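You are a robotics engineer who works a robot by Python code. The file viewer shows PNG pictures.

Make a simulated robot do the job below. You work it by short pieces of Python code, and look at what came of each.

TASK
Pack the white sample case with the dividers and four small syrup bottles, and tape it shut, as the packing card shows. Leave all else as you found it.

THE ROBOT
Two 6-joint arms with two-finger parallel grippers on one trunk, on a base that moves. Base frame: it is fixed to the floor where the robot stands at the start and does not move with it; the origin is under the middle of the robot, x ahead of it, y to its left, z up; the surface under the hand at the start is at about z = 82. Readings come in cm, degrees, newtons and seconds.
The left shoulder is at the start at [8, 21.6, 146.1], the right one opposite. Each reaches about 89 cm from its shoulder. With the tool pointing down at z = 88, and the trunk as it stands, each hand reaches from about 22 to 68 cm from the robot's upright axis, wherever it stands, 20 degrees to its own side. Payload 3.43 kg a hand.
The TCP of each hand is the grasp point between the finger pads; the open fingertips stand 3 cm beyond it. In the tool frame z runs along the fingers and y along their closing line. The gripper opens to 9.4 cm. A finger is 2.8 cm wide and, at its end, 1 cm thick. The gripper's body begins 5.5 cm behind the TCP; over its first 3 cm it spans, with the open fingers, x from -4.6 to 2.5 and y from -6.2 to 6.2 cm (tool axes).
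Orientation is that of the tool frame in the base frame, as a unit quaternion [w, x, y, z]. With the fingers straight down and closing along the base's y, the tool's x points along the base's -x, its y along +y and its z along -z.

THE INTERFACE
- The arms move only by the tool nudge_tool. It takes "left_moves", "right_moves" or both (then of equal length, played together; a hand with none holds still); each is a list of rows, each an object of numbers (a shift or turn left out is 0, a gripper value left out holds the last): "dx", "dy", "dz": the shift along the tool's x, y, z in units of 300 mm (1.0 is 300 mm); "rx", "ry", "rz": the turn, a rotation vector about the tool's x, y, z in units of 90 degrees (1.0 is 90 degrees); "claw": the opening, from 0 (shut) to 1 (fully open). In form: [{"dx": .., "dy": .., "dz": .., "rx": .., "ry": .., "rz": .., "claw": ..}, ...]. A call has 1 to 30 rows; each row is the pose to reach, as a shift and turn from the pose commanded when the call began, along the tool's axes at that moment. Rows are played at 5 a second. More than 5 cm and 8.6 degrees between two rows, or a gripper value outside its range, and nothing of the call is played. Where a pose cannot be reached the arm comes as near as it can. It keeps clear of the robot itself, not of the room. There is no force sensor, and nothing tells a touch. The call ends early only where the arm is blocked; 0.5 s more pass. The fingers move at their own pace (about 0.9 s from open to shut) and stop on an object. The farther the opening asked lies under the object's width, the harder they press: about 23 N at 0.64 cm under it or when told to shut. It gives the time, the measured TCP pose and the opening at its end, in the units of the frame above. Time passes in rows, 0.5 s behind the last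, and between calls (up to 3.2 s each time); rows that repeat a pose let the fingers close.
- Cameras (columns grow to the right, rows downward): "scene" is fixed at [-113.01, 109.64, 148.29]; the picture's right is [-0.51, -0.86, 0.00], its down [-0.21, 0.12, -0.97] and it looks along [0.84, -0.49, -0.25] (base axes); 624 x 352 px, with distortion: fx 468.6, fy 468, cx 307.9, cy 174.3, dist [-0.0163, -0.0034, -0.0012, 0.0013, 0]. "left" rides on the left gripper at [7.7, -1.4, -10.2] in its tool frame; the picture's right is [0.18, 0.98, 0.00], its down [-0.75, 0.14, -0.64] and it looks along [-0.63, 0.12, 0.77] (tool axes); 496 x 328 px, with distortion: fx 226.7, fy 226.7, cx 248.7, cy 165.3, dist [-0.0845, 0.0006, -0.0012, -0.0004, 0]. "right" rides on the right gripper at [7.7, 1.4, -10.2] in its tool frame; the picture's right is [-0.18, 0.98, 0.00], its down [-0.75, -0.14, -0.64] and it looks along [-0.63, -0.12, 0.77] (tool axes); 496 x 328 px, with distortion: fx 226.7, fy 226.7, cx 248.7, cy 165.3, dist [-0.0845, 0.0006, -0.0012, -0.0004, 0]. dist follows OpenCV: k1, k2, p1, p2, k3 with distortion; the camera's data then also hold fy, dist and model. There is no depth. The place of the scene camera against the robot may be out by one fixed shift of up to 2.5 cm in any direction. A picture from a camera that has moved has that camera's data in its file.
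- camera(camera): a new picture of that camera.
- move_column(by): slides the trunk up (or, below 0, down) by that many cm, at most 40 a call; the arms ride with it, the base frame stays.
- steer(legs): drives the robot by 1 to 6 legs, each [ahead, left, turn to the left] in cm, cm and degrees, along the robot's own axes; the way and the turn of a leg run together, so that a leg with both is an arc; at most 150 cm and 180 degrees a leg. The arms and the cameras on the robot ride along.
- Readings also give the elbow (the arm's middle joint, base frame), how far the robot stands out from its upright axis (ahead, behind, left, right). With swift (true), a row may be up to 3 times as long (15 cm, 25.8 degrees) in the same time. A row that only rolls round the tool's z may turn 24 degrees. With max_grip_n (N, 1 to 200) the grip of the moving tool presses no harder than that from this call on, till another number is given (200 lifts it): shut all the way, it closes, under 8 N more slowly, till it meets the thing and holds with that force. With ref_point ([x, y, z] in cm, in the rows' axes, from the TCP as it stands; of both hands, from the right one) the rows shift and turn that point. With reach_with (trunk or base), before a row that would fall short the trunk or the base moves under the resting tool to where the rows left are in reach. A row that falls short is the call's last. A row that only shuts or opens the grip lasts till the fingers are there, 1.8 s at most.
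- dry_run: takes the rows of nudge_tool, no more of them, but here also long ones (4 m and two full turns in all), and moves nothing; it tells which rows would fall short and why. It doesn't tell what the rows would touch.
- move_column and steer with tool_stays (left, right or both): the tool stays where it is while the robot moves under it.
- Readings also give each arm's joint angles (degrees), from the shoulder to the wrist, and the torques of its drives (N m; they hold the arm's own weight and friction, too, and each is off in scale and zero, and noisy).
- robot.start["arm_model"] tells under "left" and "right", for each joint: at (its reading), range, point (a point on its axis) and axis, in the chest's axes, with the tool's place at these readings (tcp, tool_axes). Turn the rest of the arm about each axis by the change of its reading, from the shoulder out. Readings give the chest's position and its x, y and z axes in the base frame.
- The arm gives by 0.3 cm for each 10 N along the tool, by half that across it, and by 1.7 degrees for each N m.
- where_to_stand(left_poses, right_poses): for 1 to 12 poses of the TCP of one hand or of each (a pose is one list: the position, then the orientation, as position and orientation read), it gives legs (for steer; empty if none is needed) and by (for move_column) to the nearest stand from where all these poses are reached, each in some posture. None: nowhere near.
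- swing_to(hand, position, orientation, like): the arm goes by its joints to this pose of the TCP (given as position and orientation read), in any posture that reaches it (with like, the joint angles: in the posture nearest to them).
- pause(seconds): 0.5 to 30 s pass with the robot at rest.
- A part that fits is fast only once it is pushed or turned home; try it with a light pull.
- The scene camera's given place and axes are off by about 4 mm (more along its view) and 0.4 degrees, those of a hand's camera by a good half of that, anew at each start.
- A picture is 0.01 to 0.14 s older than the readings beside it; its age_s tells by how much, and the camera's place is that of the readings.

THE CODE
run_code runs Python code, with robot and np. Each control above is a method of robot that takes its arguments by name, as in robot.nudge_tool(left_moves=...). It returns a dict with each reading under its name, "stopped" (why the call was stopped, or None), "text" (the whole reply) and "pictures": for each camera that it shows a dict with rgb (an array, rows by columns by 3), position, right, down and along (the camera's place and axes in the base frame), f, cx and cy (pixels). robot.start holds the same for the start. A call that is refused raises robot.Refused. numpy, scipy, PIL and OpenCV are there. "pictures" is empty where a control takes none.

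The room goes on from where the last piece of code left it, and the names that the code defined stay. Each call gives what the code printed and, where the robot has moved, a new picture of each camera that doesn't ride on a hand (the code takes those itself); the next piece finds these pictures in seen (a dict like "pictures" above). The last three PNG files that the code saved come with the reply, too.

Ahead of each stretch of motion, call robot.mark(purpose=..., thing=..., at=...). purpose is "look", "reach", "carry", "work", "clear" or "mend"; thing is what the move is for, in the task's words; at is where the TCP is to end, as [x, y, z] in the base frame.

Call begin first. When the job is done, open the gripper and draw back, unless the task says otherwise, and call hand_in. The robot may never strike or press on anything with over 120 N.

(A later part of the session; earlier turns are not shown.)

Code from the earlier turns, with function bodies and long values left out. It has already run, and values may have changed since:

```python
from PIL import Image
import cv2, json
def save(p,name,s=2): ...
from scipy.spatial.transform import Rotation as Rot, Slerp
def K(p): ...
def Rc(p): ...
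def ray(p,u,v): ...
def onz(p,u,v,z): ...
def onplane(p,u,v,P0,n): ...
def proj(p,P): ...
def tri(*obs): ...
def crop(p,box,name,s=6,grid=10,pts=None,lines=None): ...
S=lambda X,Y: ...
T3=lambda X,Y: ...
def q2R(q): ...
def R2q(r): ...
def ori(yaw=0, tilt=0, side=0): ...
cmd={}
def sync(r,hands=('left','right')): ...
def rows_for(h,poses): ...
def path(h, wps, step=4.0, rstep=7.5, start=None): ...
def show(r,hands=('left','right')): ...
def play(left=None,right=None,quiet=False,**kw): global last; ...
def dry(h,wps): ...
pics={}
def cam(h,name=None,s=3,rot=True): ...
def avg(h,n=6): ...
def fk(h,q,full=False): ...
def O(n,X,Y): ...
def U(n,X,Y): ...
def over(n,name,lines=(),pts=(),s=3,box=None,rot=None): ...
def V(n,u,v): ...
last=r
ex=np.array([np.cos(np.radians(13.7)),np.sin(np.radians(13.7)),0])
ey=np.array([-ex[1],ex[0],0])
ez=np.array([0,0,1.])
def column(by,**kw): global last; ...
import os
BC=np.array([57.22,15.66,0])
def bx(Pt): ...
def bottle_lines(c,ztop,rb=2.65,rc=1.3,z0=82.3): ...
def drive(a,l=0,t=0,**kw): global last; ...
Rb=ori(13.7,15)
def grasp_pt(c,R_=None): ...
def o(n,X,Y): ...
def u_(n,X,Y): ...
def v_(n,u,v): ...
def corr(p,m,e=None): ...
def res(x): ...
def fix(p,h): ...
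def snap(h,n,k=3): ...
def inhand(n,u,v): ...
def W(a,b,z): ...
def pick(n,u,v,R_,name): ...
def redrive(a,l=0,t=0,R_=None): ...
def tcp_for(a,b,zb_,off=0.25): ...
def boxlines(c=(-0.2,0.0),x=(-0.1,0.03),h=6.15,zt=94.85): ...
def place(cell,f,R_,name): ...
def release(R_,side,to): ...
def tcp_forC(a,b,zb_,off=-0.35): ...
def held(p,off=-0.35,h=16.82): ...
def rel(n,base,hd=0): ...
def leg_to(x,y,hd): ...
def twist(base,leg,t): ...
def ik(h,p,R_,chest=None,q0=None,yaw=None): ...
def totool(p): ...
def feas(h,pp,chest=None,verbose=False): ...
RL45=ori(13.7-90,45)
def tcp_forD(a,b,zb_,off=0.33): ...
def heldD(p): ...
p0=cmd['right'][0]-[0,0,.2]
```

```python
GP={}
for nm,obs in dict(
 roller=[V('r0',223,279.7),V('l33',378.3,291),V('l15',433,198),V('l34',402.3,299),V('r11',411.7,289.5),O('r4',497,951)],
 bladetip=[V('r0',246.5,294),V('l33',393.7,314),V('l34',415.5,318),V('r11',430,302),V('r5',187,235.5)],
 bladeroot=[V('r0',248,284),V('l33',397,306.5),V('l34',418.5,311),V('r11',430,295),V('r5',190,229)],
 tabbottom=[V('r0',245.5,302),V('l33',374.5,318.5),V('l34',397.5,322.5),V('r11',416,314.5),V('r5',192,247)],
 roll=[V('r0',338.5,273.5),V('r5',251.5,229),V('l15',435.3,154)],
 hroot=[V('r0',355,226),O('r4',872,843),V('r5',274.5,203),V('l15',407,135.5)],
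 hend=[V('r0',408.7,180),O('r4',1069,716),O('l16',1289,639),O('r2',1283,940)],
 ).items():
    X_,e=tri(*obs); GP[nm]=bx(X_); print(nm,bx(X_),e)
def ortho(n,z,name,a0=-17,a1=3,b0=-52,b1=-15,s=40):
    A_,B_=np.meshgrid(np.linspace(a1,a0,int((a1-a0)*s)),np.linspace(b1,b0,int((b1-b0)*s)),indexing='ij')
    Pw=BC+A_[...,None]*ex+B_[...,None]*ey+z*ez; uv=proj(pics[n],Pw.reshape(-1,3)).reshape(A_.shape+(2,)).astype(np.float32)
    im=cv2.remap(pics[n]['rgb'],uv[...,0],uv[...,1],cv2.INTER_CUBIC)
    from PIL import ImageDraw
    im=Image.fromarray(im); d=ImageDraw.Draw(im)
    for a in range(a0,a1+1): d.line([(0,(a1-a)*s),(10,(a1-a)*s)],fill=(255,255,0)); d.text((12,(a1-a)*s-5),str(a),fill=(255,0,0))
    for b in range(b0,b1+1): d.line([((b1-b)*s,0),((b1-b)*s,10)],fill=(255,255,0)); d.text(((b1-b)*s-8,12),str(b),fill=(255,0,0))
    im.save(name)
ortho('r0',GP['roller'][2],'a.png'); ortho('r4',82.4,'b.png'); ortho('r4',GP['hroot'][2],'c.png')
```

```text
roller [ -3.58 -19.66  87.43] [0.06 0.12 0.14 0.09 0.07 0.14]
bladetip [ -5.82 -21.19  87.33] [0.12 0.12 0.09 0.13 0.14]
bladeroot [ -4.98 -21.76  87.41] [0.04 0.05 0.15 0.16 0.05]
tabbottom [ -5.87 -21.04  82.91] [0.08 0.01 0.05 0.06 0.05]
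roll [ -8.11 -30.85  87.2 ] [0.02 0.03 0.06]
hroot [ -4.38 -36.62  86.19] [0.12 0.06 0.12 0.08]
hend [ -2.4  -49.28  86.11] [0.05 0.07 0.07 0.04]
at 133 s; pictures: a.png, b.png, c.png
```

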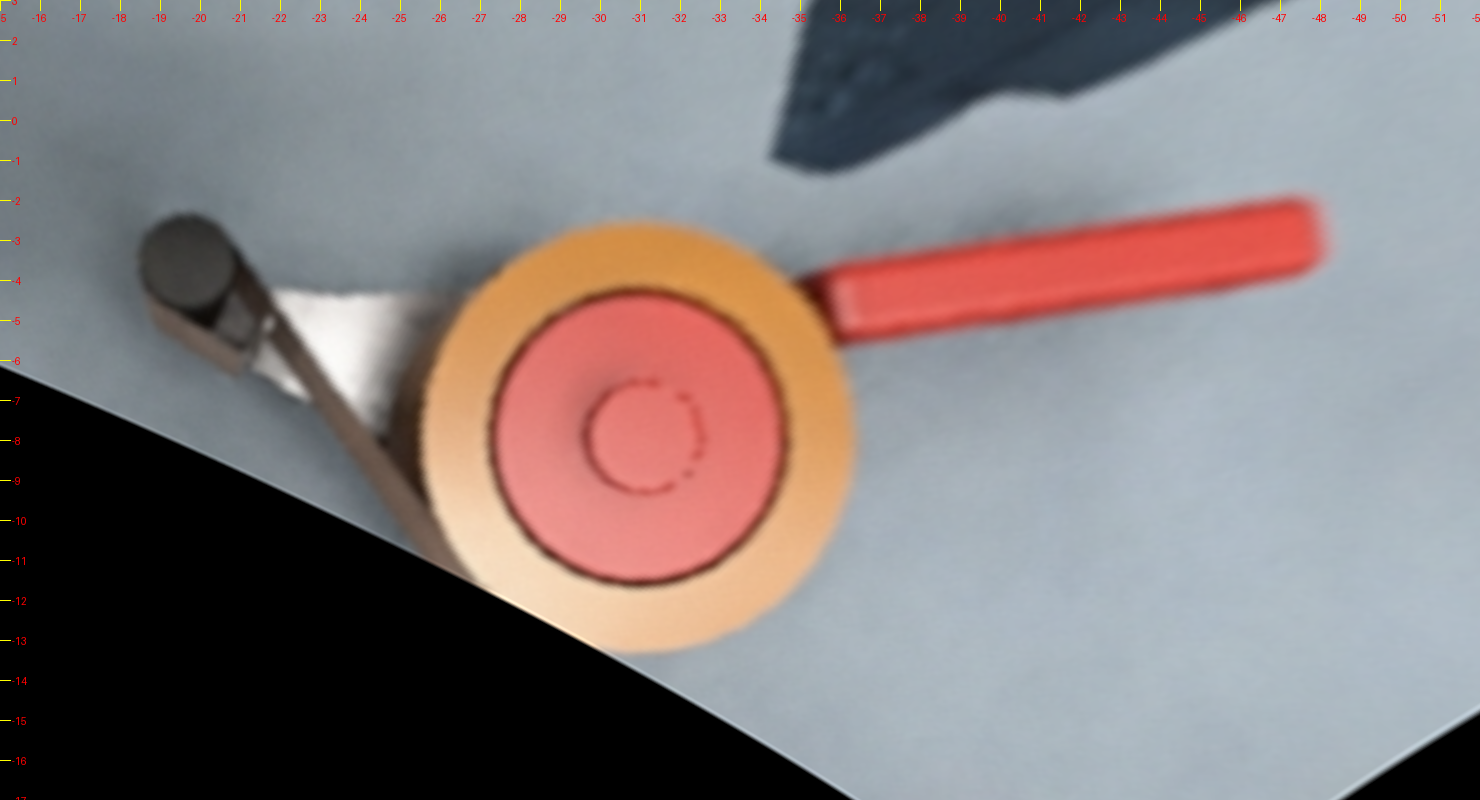

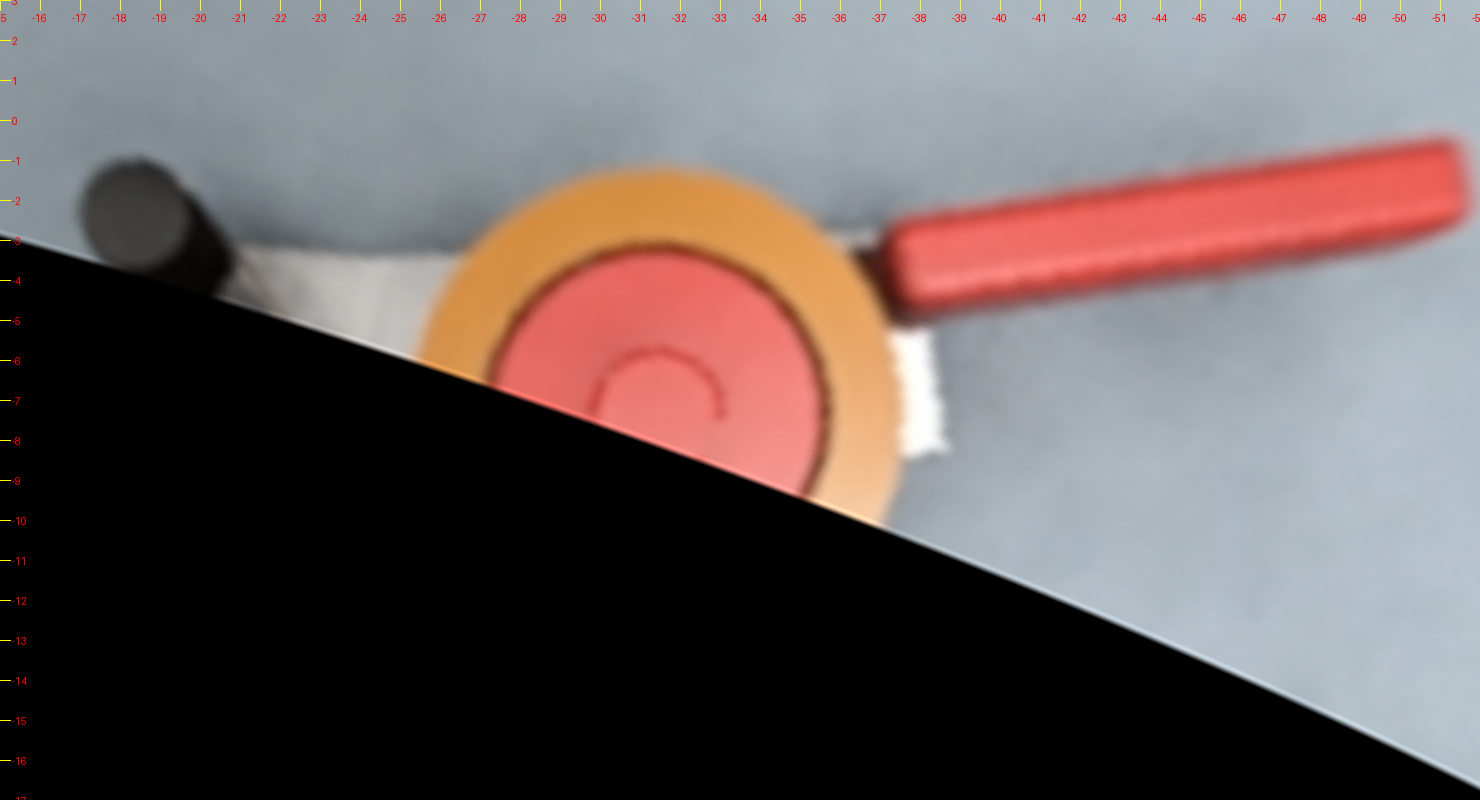

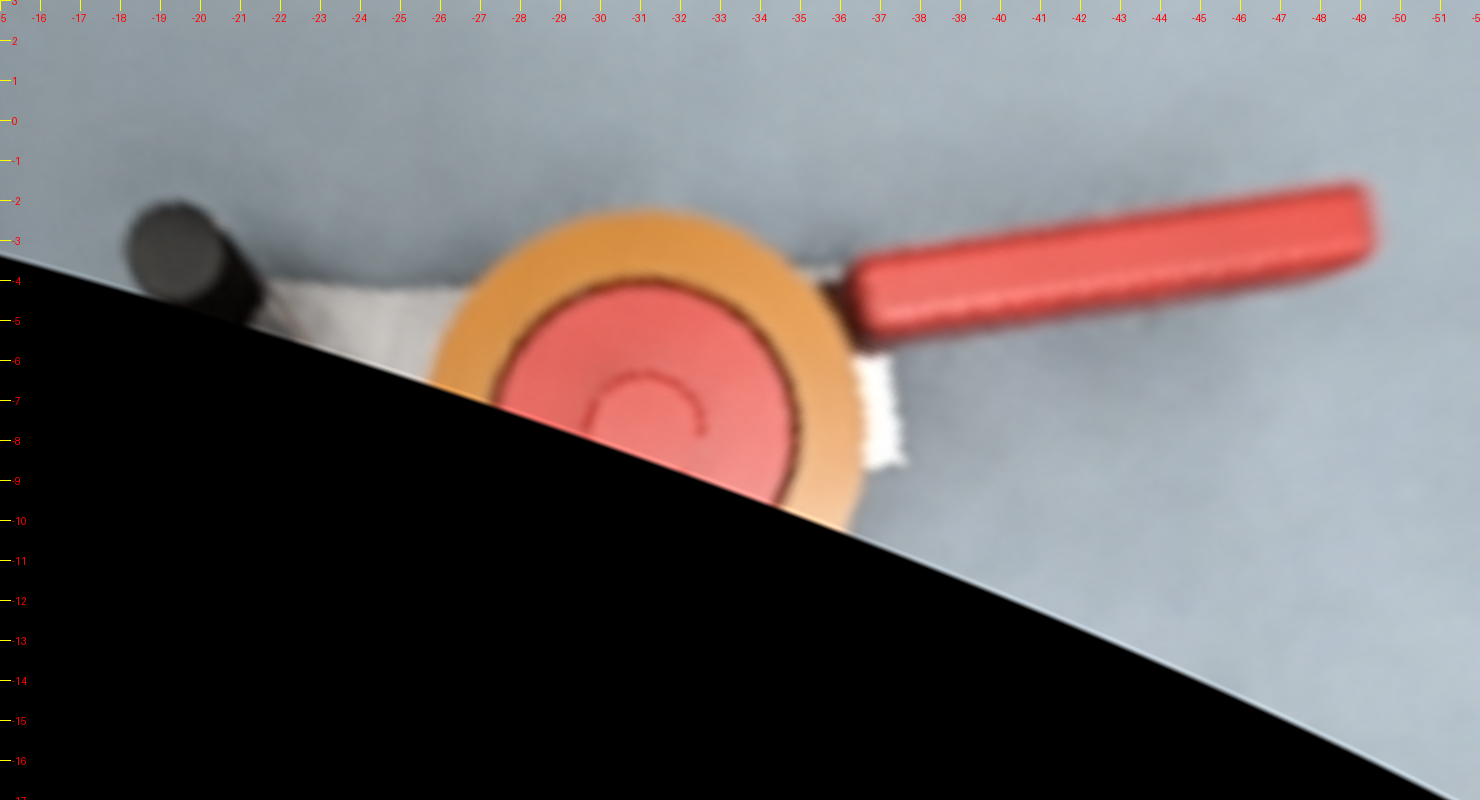

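```python
RR45=ori(13.7+90,45); RF45=ori(13.7,45)
def tip2tcp(C,R_): return np.array(C,float)-3*R_.apply([0,0,1.])
def arc_sz(phi,r,hs=6.2,hz=100.0,t=0.3):
    f=np.radians(phi); d=np.array([np.sin(f),np.cos(f)]); n=np.array([np.cos(f),-np.sin(f)])
    h=1.2*abs(0.7071*(np.cos(f)+np.sin(f)))
    return np.array([hs,hz])+r*d+(t+h)*n
PH=[72,58,42,26,10,-6,-22,-38,-54,-70,-82,-92]
def L1(a=3.6): return [(tip2tcp(W(a,0.0+arc_sz(f,4.2)[0],arc_sz(f,4.2)[1]),RL45),RL45,None) for f in PH]
def R1(a=-1.2): return [(tip2tcp(W(a,-arc_sz(f,4.2)[0]-.1,arc_sz(f,4.2)[1]),RR45),RR45,None) for f in PH]
def R2(b=-2): return [(tip2tcp(W(-arc_sz(f,4.4,6.4,100.35)[0],b,arc_sz(f,4.4,6.4,100.35)[1]),RF45),RF45,None) for f in PH]
def L2(b=3.5): return [(tip2tcp(W(a,b,z),RL45),RL45,None) for a,z in ((12,98.5),(10.5,101),(8,103),(5.5,104),(3.5,103.3),(2.2,102),(2,101.5))]
hd_=GP['hend']-GP['hroot']; hang=np.degrees(np.arctan2(hd_[0],-hd_[1])); print(hang)
hdir=np.array([hd_[0],hd_[1],0])/np.linalg.norm(hd_[:2])
Gg=GP['hroot']+2.6*hdir; GG=W(Gg[0],Gg[1],85.6); RG=ori(13.7+90+hang)
roller_t=RG.inv().apply(W(GP['roller'][0],GP['roller'][1],85.0)-GG); print('roller in tool',roller_t)
def gunR(alpha):
    # a = roller->handle, b = flat side, w = roller axis toward the hand
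    al=np.radians(alpha); a=np.cos(al)*ey+np.sin(al)*ez; b=np.sin(al)*ey-np.cos(al)*ez; w=-ex
    M1=np.c_[a,b,w]; M0=np.c_[-ey,ex,ez]
    return Rot.from_matrix(M1@M0.T)*RG
print(np.linalg.det(np.c_[-ey,ex,ez]),np.linalg.det(np.c_[ez,ey,-ex]))
def gunpose(b,z,alpha,a=-0.2): R_=gunR(alpha); return (W(a,b,z)-R_.apply(roller_t),R_,None)
TP=[gunpose(-12,96,115),gunpose(-7.7,93,110),gunpose(-7.7,100,105),gunpose(-6,102,95),gunpose(0,102,80),gunpose(6,102,50),gunpose(7.7,100,40),gunpose(7.7,93,35),gunpose(7.7,93,70),gunpose(10,93,100)]
def test(base,tz,hd=13.7):
    ch=W(base[0],base[1],tz); out={}
    for nm,h,pp,q0 in (('L1','left',L1()[::3]+L1()[-1:],[20,40,0,50,40,-100,-100]),('R1','right',R1()[::3]+R1()[-1:],[20,40,0,50,-40,-100,-100]),('R2','right',R2()[::3]+R2()[-1:],[-30,20,0,90,-20,-80,30]),('L2','left',L2()[::2],[20,40,0,50,40,-100,-100]),('G','right',[(GG,RG,None),(GG+[0,0,10],RG,None)],[20,40,0,50,0,-90,-100]),('T','right',TP,[-20,10,0,100,-60,-40,-90])):
        q=q0; es=[];qs=[]
        for p_,R_,c in pp: q,e=ik(h,p_,R_,chest=ch,q0=q,yaw=hd); es.append(e); qs.append(q)
        qs=np.array(qs); out[nm]=qs
        print('  ',nm,'err %.2f'%max(es),'j4',qs[:,3].min().round(),'j5',qs[:,4].min().round(),qs[:,4].max().round(),'j6',qs[:,5].min().round(),qs[:,5].max().round(),'j7',qs[:,6].min().round(),qs[:,6].max().round())
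    return out
for base,tz in (((-65,-13.4),139.7),((-57,0),150),((-57,0),146),((-56,-3),147)):
    print(base,tz); o_=test(base,tz)
```

```text
8.894539881854746
roller in tool [-19.24  -3.42   0.6 ]
1.0 1.0
(-65, -13.4) 139.7
   L1 err 0.00 j4 30.0 j5 43.0 46.0 j6 -105.0 -99.0 j7 -106.0 -92.0
   R1 err 0.00 j4 62.0 j5 43.0 45.0 j6 -97.0 -87.0 j7 -75.0 -68.0
   R2 err 0.00 j4 85.0 j5 -32.0 -28.0 j6 -87.0 -77.0 j7 36.0 42.0
   L2 err 4.87 j4 2.0 j5 44.0 44.0 j6 -89.0 -82.0 j7 -111.0 -105.0
   G err 0.00 j4 59.0 j5 -0.0 -0.0 j6 -107.0 -89.0 j7 -103.0 -103.0
   T err 7.44 j4 12.0 j5 -101.0 -45.0 j6 -56.0 -32.0 j7 -143.0 -100.0
(-57, 0) 150
   L1 err 0.00 j4 60.0 j5 45.0 45.0 j6 -98.0 -89.0 j7 -94.0 -85.0
   R1 err 0.00 j4 75.0 j5 45.0 46.0 j6 -101.0 -93.0 j7 -91.0 -81.0
   R2 err 0.00 j4 103.0 j5 -31.0 -25.0 j6 -74.0 -66.0 j7 34.0 45.0
   L2 err 6.64 j4 2.0 j5 48.0 50.0 j6 -76.0 -71.0 j7 -112.0 -106.0
   G err 0.00 j4 47.0 j5 -0.0 -0.0 j6 -94.0 -73.0 j7 -120.0 -120.0
   T err 1.16 j4 12.0 j5 -109.0 -18.0 j6 -63.0 -6.0 j7 -146.0 -88.0
(-57, 0) 146
   L1 err 0.00 j4 68.0 j5 45.0 46.0 j6 -102.0 -94.0 j7 -89.0 -80.0
   R1 err 0.00 j4 81.0 j5 45.0 47.0 j6 -106.0 -98.0 j7 -86.0 -76.0
   R2 err 0.00 j4 109.0 j5 -29.0 -24.0 j6 -80.0 -73.0 j7 31.0 41.0
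   L2 err 8.30 j4 2.0 j5 47.0 49.0 j6 -80.0 -75.0 j7 -109.0 -104.0
   G err 0.00 j4 60.0 j5 -0.0 -0.0 j6 -101.0 -82.0 j7 -120.0 -120.0
   T err 0.00 j4 34.0 j5 -102.0 -8.0 j6 -61.0 -13.0 j7 -156.0 -103.0
(-56, -3) 147
   L1 err 0.00 j4 68.0 j5 45.0 46.0 j6 -104.0 -96.0 j7 -92.0 -82.0
   R1 err 0.00 j4 83.0 j5 45.0 47.0 j6 -103.0 -94.0 j7 -84.0 -74.0
   R2 err 0.00 j4 106.0 j5 -33.0 -27.0 j6 -81.0 -73.0 j7 36.0 46.0
   L2 err 0.00 j4 25.0 j5 45.0 46.0 j6 -100.0 -81.0 j7 -102.0 -82.0
   G err 0.00 j4 63.0 j5 -0.0 -0.0 j6 -101.0 -82.0 j7 -117.0 -117.0
   T err 0.92 j4 12.0 j5 -106.0 -37.0 j6 -64.0 -14.0 j7 -150.0 -99.0
at 133 s; pictures: none, as the robot has not moved
```

```python
def setgrasp(tl,s=2.6,z=85.6):
    global GG,RG,roller_t
    Gg=GP['hroot']+s*hdir; GG=W(Gg[0],Gg[1],z); RG=ori(13.7+90+hang,tl)
    roller_t=RG.inv().apply(W(GP['roller'][0],GP['roller'][1],85.0)-GG)
for tl in (0,20,30):
    setgrasp(tl)
    TP=[gunpose(-12,96,115),gunpose(-7.7,93,110),gunpose(-7.7,100,105),gunpose(-6,102,95),gunpose(0,102,80),gunpose(6,102,50),gunpose(7.7,100,40),gunpose(7.7,93,35),gunpose(7.7,93,70),gunpose(10,93,100)]
    for base,tz in (((-55,-2),146),((-53,0),146),((-53,0),142)):
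        ch=W(base[0],base[1],tz); q=[-20,10,0,100,-60,-40,-90]; qs=[];es=[]
        for p_,R_,c in TP: q,e=ik('right',p_,R_,chest=ch,q0=q,yaw=13.7); qs.append(q); es.append(e)
        qs=np.array(qs); g,e=ik('right',GG,RG,chest=ch,q0=[20,30,0,60,-10,-90,-100],yaw=13.7)
        print(tl,base,tz,'err %.2f'%max(es),'j4',qs[:,3].round(),'\n    j5',qs[:,4].round(),'j6',qs[:,5].round(),'\n    j7',qs[:,6].round(),'G',g.round(),round(e,2))
```

```text
0 (-55, -2) 146 err 0.00 j4 [118. 112. 124. 124. 112.  80.  62.  28.  79.  94.] 
    j5 [ -27.  -65.  -46.  -52.  -66.  -82.  -90. -102.  -86.  -82.] j6 [-14. -21. -32. -41. -52. -59. -61. -64. -56. -50.] 
    j7 [-137. -105. -133. -140. -144. -154. -150. -128. -125. -102.] G [  20.   18.    0.   67.   -0.  -85. -119.] 0.0
0 (-53, 0) 146 err 0.00 j4 [121. 116. 127. 128. 117.  87.  70.  45.  86.  99.] 
    j5 [-11. -63. -43. -50. -66. -81. -88. -98. -85. -81.] j6 [-12. -18. -29. -40. -52. -60. -62. -63. -57. -50.] 
    j7 [-153. -107. -135. -141. -145. -156. -153. -137. -127. -103.] G [  23.   16.    0.   70.   -0.  -86. -122.] 0.0
0 (-53, 0) 142 err 0.00 j4 [127. 122. 133. 133. 121.  92.  77.  57.  92. 106.] 
    j5 [ -7. -47. -35. -44. -61. -78. -84. -93. -81. -75.] j6 [-20. -22. -36. -46. -55. -62. -62. -62. -57. -52.] 
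    j7 [-158. -124. -144. -150. -153. -164. -161. -147. -136. -112.] G [  23.   15.    0.   79.   -0.  -93. -122.] 0.0
20 (-55, -2) 146 err 2.20 j4 [127. 122. 131. 129. 114.  72.  46.  12.  81. 103.] 
    j5 [  5. -16. -19. -32. -52. -74. -80. -86. -67. -51.] j6 [-45. -43. -59. -69. -76. -80. -80. -76. -73. -62.] 
    j7 [-168. -153. -157. -159. -159. -158. -150. -130. -141. -128.] G [  27.   26.    0.   52.   16.  -90. -128.] 0.0
20 (-53, 0) 146 err 0.33 j4 [130. 126. 135. 134. 119.  80.  58.  12.  88. 108.] 
    j5 [ 10. -12. -16. -31. -52. -73. -79. -86. -66. -51.] j6 [-45. -42. -59. -69. -77. -81. -81. -79. -74. -63.] 
    j7 [-172. -157. -160. -160. -160. -161. -155. -129. -143. -129.] G [  30.   24.    0.   55.   15.  -92. -130.] 0.0
20 (-53, 0) 142 err 0.00 j4 [135. 131. 139. 138. 123.  85.  65.  39.  93. 113.] 
    j5 [ 10. -10. -15. -30. -51. -72. -78. -83. -65. -48.] j6 [-53. -50. -67. -76. -81. -83. -83. -81. -77. -68.] 
    j7 [-171. -159. -162. -165. -166. -167. -162. -146. -149. -135.] G [  30.   22.    0.   65.   16. -100. -128.] 0.0
30 (-55, -2) 146 err 3.88 j4 [129. 125. 132. 130. 113.  65.  29.  12.  79. 105.] 
    j5 [  9.  -7. -13. -27. -48. -70. -75. -78. -60. -41.] j6 [-62. -58. -74. -83. -87. -89. -87. -81. -81. -72.] 
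    j7 [-170. -160. -162. -164. -162. -158. -144. -134. -145. -137.] G [  30.   33.    0.   37.   23.  -90. -133.] 0.0
30 (-53, 0) 146 err 1.98 j4 [132. 128. 136. 135. 119.  74.  47.  12.  86. 111.] 
    j5 [ 11.  -4. -11. -26. -48. -70. -75. -78. -60. -40.] j6 [-62. -57. -74. -83. -89. -91. -90. -84. -83. -73.] 
    j7 [-172. -163. -164. -165. -164. -162. -153. -132. -147. -138.] G [  33.   31.    0.   40.   22.  -92. -135.] 0.0
30 (-53, 0) 142 err 0.32 j4 [136. 133. 140. 138. 121.  79.  55.  12.  91. 115.] 
    j5 [ 12.  -4. -10. -26. -48. -70. -75. -78. -59. -39.] j6 [-70. -66. -83. -91. -93. -93. -92. -86. -87. -78.] 
    j7 [-172. -164. -166. -169. -169. -167. -160. -135. -153. -142.] G [  33.   27.    0.   54.   22. -102. -131.] 0.0
at 133 s; pictures: none, as the robot has not moved
```

```python
robot.mark(purpose='reach',thing='flaps 1',at=W(3.6,15,104).tolist())
column(5.5)
st=W(-54,-2,0); leg=leg_to(st[0],st[1],13.7); print(leg)
r=drive(*leg); sync(r)
preL=tip2tcp(W(3.6,15,102),RL45); preR=tip2tcp(W(-1.2,-15,102),RR45)
pL=path('left',[(preL,RL45,0.0)],step=2.5)
pR=path('right',[(W(4,-4,113),ori(13.7+35,28),0.0),(W(-1.2,-16.5,108.5),ori(13.7+80,42),0.0),(preR,RR45,0.0)],step=4.2,rstep=8.3)
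feas('left',pL); feas('right',pR);
```

```text
chest [-2.55, -12.51, 145.0] None
[np.float64(10.833937888065616), np.float64(11.60283964516565), 0.5999999999999996]
base [5.37, 1.31, 13.7] chest [5.03, 0.77, 144.99] None
t 135.8 stopped None
left [59.29, 50.02, 111.74] gap 0.02 err [0. 0. 0.] [-0.08 -0.08 -0.03] 
   q [26.4, 51.8, 0.0, 46.0, 44.1, -113.7, -103.2] tq [0.86, 27.09, -0.89, 7.71, 0.14, -0.37, -0.12]
right [63.05, 29.75, 116.05] gap 3.23 err [0. 0. 0.] [-0.1  -0.29 -0.07] 
   q [-35.9, 52.4, 0.0, 62.2, -9.2, -102.1, 32.5] tq [-1.27, 22.66, -0.77, 7.53, -0.48, 0.47, 0.14]
left 8 rows; max err 0.0 at 0 max dq [1.88 4.01 0.   6.14 0.87 1.38 2.59] 
  min [  13.71   26.8     0.     52.14   44.97 -114.58 -100.61] 
  max [  25.11   47.79    0.     77.51   46.93 -109.72  -89.24]
right 13 rows; max err 0.0 at 0 max dq [ 4.76  7.15  0.   12.85  7.09  3.25  9.46] 
  min [ -33.43   15.93    0.     75.05   -7.49 -110.58  -82.78] 
  max [  10.     45.25    0.    109.85   48.01 -102.4    23.25]
at 136 s; pictures: scene
```

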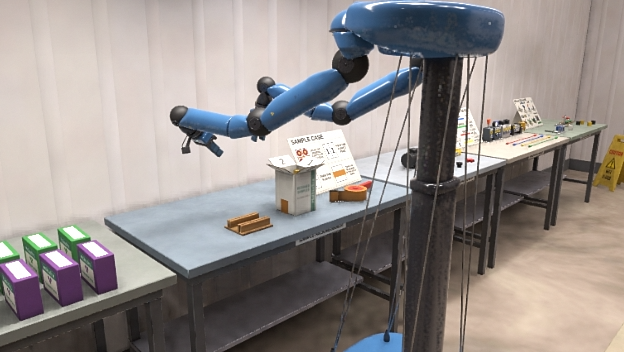

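```python
r=play(left=pL,right=pR)
pl1=snap('left','l37'); pr1=snap('right','r14')
fl=[(W(-6,11.4,103.6),W(5.6,11.4,103.6)),(W(-6,-11.4,103.6),W(5.6,-11.4,103.6)),(W(-6.5,6.4,100),W(6.1,6.4,100)),(W(-6.5,-6.4,100),W(6.1,-6.4,100)),(W(-6.6,6.4,100),W(-6.6,6.4,82.2)),(W(6.2,6.4,100),W(6.2,6.4,82.2)),(W(-6.6,-6.4,100),W(-6.6,-6.4,82.2)),(W(6.2,-6.4,100),W(6.2,-6.4,82.2))]
over('l37','a.png',fl); over('r14','b.png',fl); os.remove('l37.png'); os.remove('r14.png')
```

```text
t 139.4 stopped None
left [56.88, 33.75, 103.99] gap 0.02 err [ 0.22  0.6  -0.13] [0.02 0.   0.1 ] 
   q [13.9, 26.7, 0.0, 77.5, 46.8, -109.6, -89.4] tq [0.24, 20.7, -0.83, 7.24, 0.19, -0.2, -0.21]
right [60.25, -1.01, 104.07] gap 0.01 err [ 0.14  0.25 -0.05] [ 0.05  0.05 -0.23] 
   q [10.1, 17.3, 0.0, 92.2, 48.0, -110.5, -82.5] tq [-1.26, 14.28, -0.91, 7.19, 0.4, 0.23, 0.2]
at 139 s; pictures: scene, a.png, b.png
```

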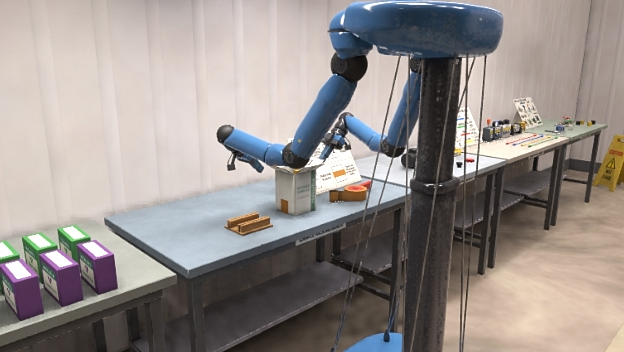

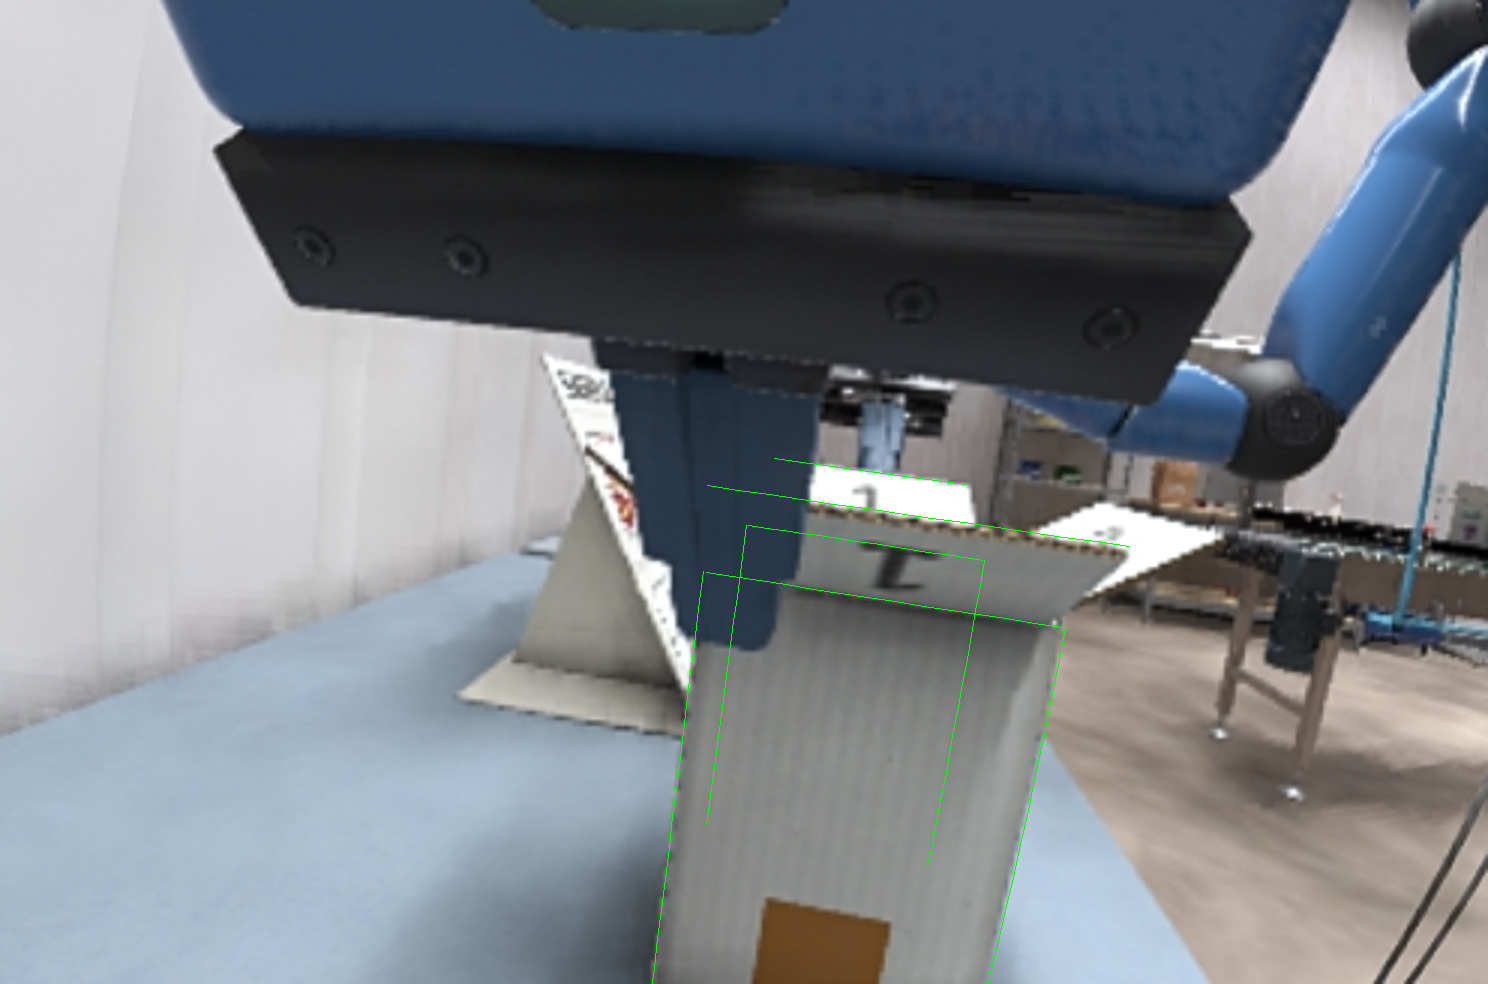

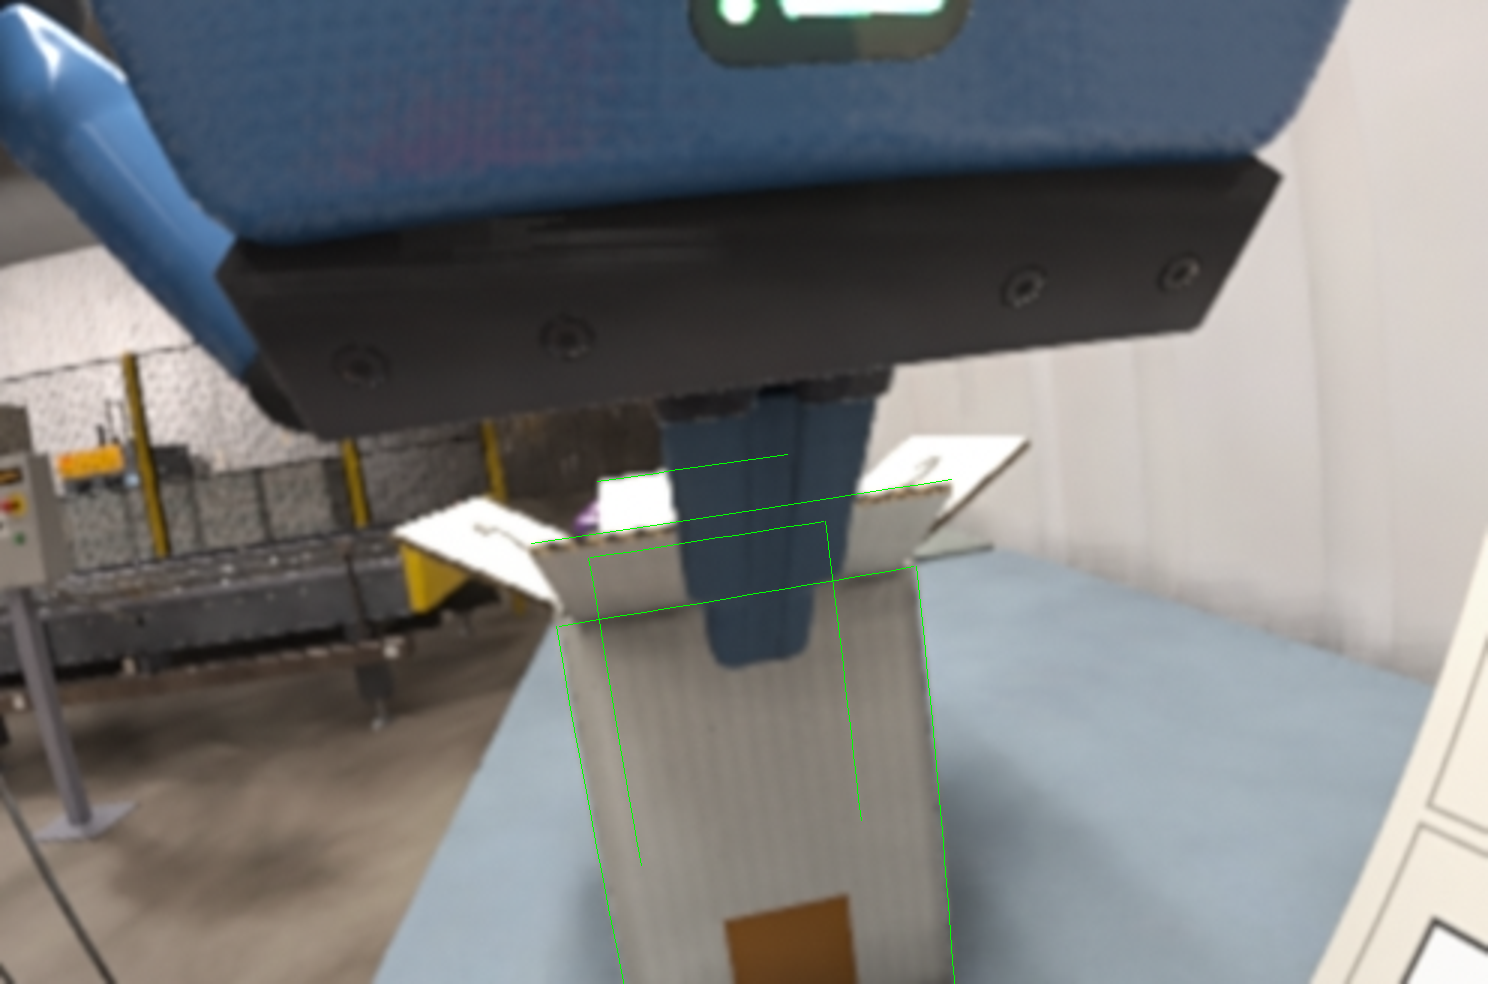

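```python
for h in cmd: cmd[h][0]=np.array(last[h+'_position'])*.8+cmd[h][0]*.2
robot.mark(purpose='work',thing='flaps 1',at=L1()[-1][0].tolist())
l_=L1(); r_=R1()
pL=path('left',[(l_[0][0],RL45)],step=2.6)+l_[1:11]; pR=path('right',[(r_[0][0],RR45)],step=2.6)+r_[1:11]
feas('left',pL); feas('right',pR)
r=play(left=pL,right=pR)
snap('left','l38'); snap('right','r15'); pics['s10']=avg('scene',6); over('s10','a.png',box=(235,110,365,220),s=8)
```

```text
left 12 rows; max err 0.0 at 0 max dq [2.67 1.54 0.   1.78 0.44 2.62 1.99] 
  min [  -1.06   23.42    0.     78.23   45.93 -107.49  -88.28] 
  max [  11.34   25.16    0.     85.46   47.52 -100.22  -77.1 ]
right 12 rows; max err 0.0 at 0 max dq [2.6  1.01 0.   1.6  0.6  2.81 2.03] 
  min [  -5.78   15.52    0.     91.08   45.52 -107.97  -82.15] 
  max [  7.63  16.86   0.    97.06  47.83 -99.57 -71.24]
t 142.3 stopped None
left [59.69, 20.69, 103.94] gap 0.02 err [-0.01 -0.    0.22] [0.02 0.   0.1 ] 
   q [-1.2, 23.9, 0.0, 81.8, 45.8, -100.2, -78.0] tq [-0.78, 17.99, -0.86, 6.53, 0.2, 0.27, -0.18]
right [57.13, 11.13, 103.77] gap 0.01 err [0.03 0.03 0.05] [-0.18 -0.14 -0.03] 
   q [-5.9, 16.5, 0.0, 92.8, 45.3, -99.4, -72.2] tq [-3.13, 12.27, -0.98, 6.57, 0.41, 0.5, 0.2]
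at 142 s; pictures: scene, l38.png, r15.png, a.png
```

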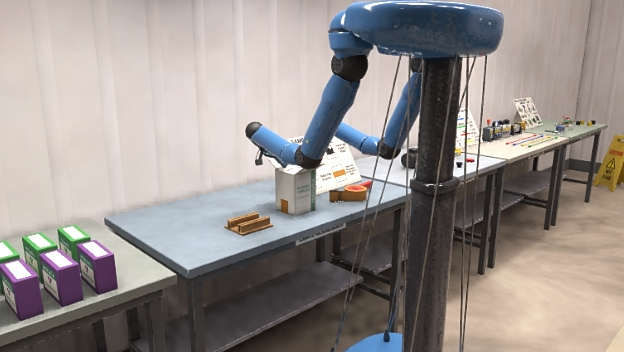

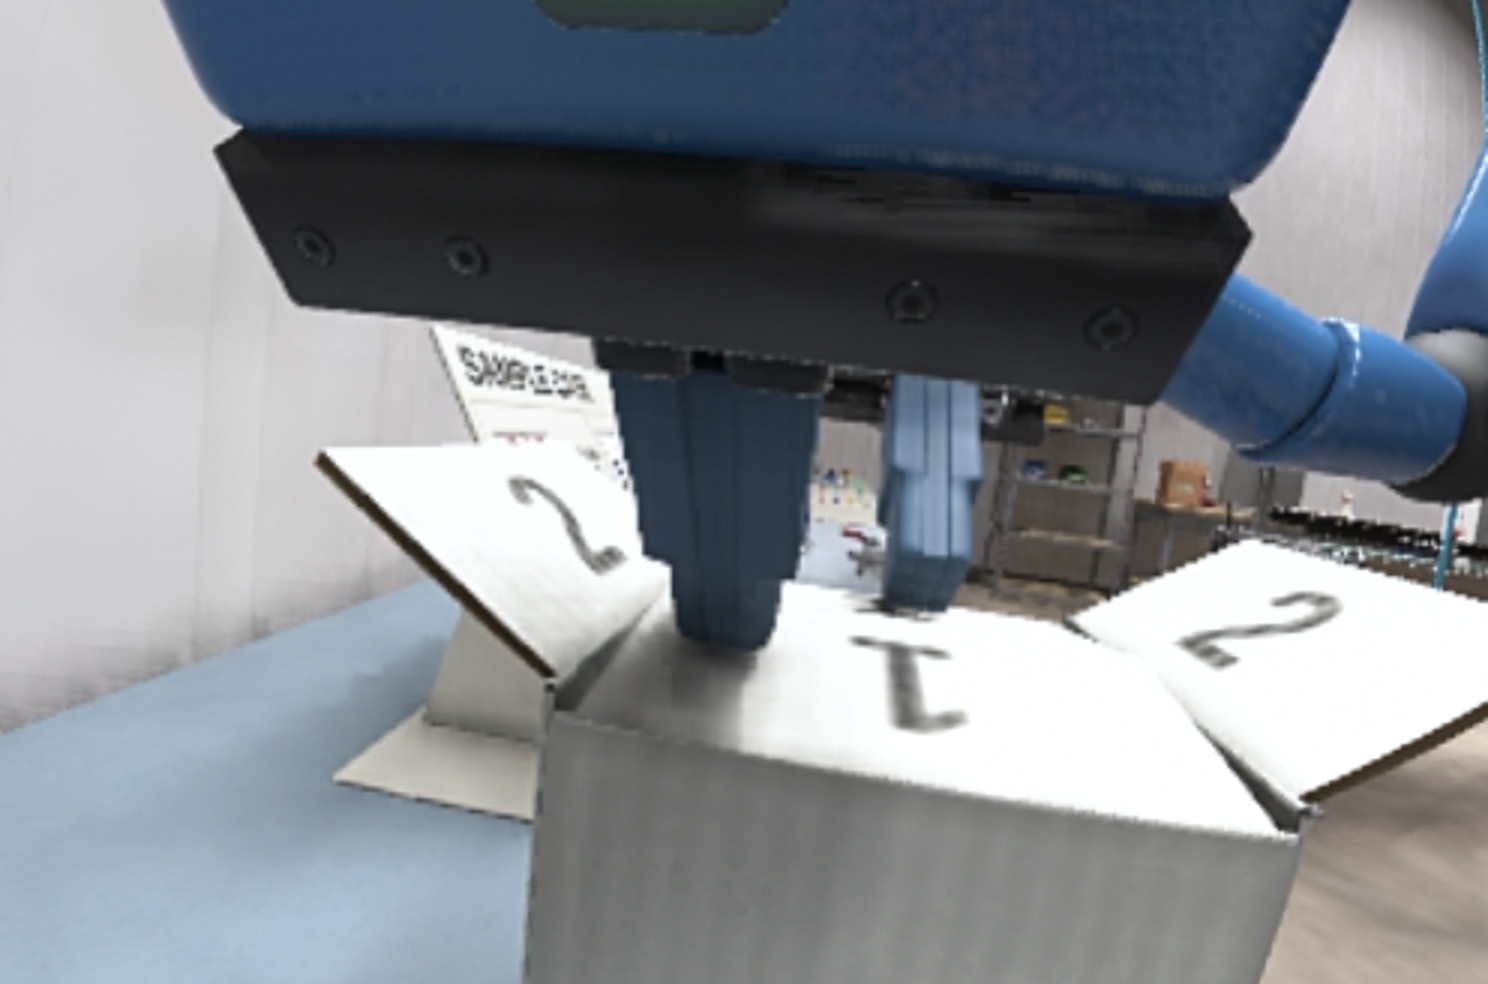

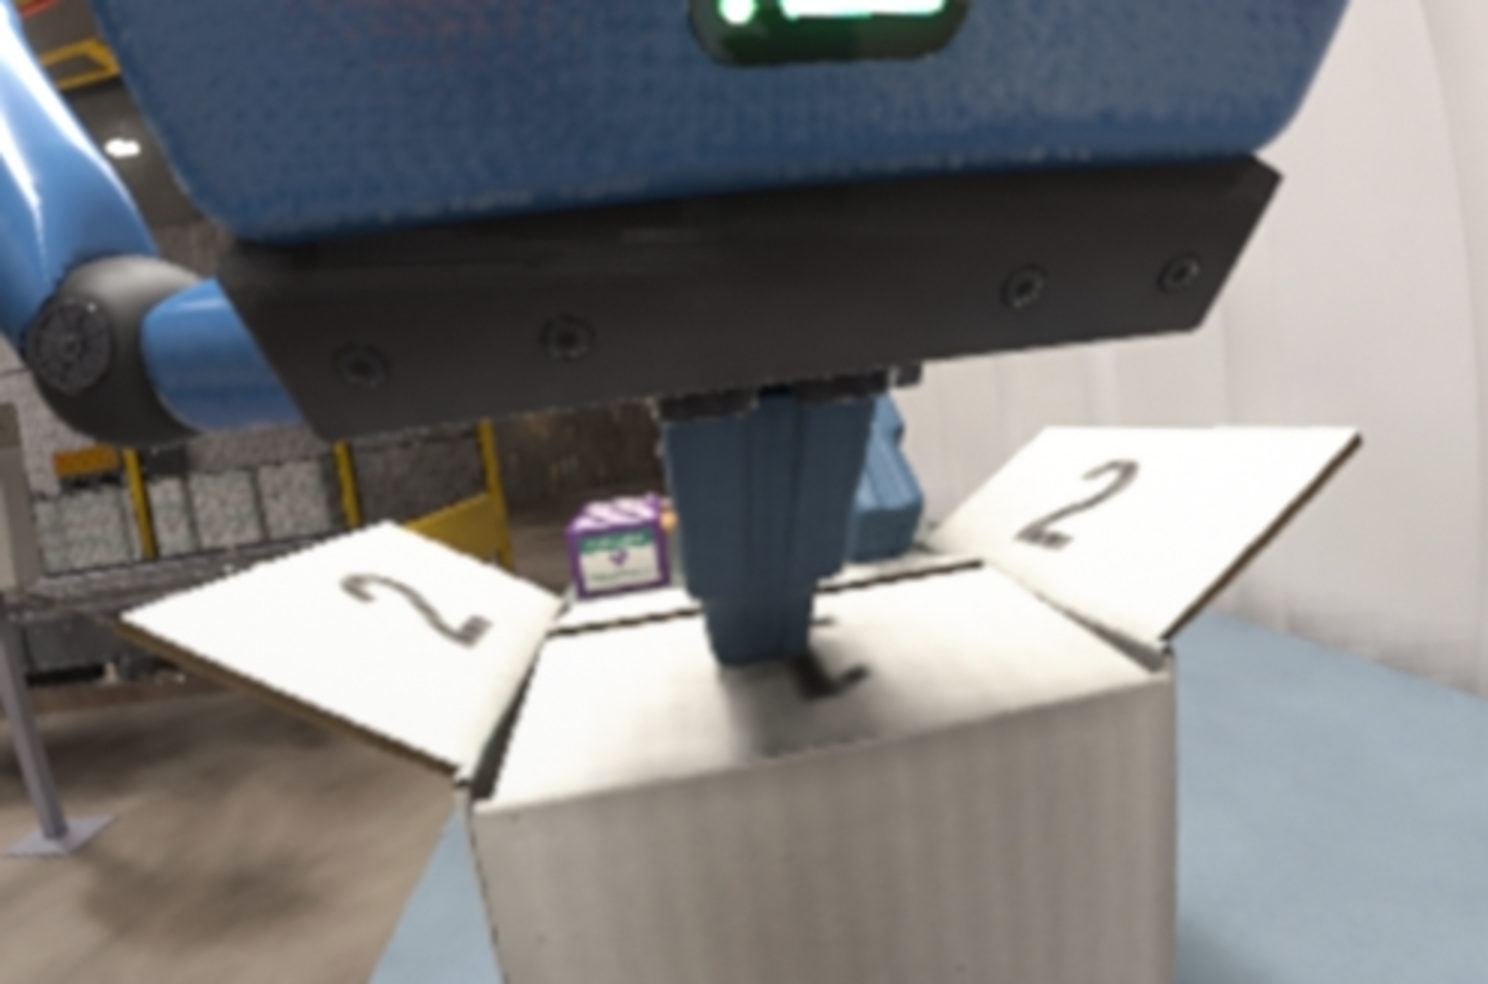

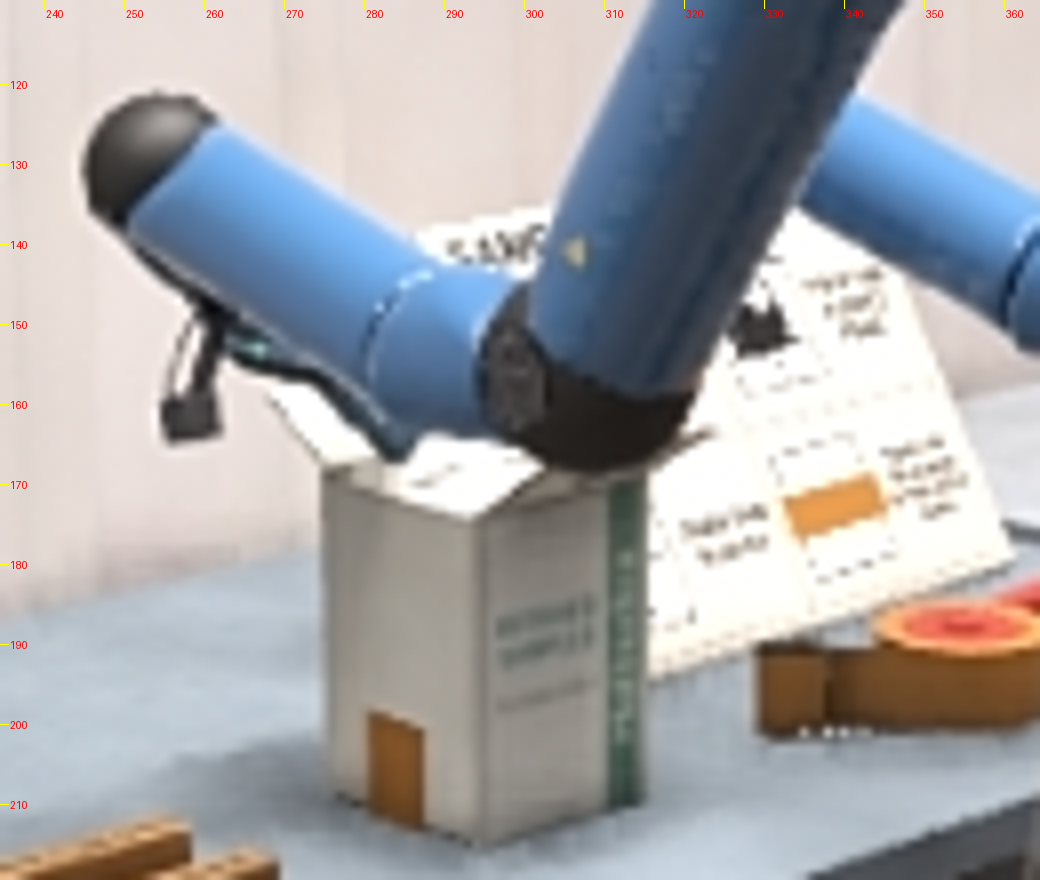

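```python
def Ltip(a,b,zE2,R_=RL45): return tip2tcp(W(a,b,zE2+0.85),R_)
def Rtip(a,b,zE2): return tip2tcp(W(a,b,zE2+0.85),RR45)
pL=[(Ltip(3.6,2.0,100.2),RL45,None),(Ltip(3.6,2.0,99.8),RL45,None),(Ltip(3.6,2.0,99.8),RL45,None),(Ltip(3.6,1.0,100.05),RL45,None),(Ltip(3.6,0,100.15),RL45,None),(Ltip(3.6,-1,100.15),RL45,None),(Ltip(3.6,-2,100.15),RL45,None)]
pR=[(Rtip(-1.2,-2.1,100.2),RR45,None),(Rtip(-1.2,-2.1,99.8),RR45,None)]
r=play(left=pL,right=pR)
snap('left','l39'); snap('right','r16');
```

```text
t 144.1 stopped None
left [60.75, 16.48, 103.12] gap 0.02 err [ 0.06 -0.15 -0.  ] [0.02 0.   0.1 ] 
   q [-6.1, 23.9, 0.0, 80.5, 44.9, -95.9, -75.5] tq [1.11, 19.86, -0.84, 7.2, 0.12, 0.08, -0.19]
right [57.04, 11.47, 102.85] gap 0.01 err [-0.01  0.2   0.08] [ 0.19 -0.19 -0.24] 
   q [-6.2, 16.1, 0.0, 91.5, 45.3, -97.9, -73.1] tq [-0.78, 12.71, -0.9, 6.21, -0.18, 0.19, 0.15]
at 144 s; pictures: scene, l39.png, r16.png
```

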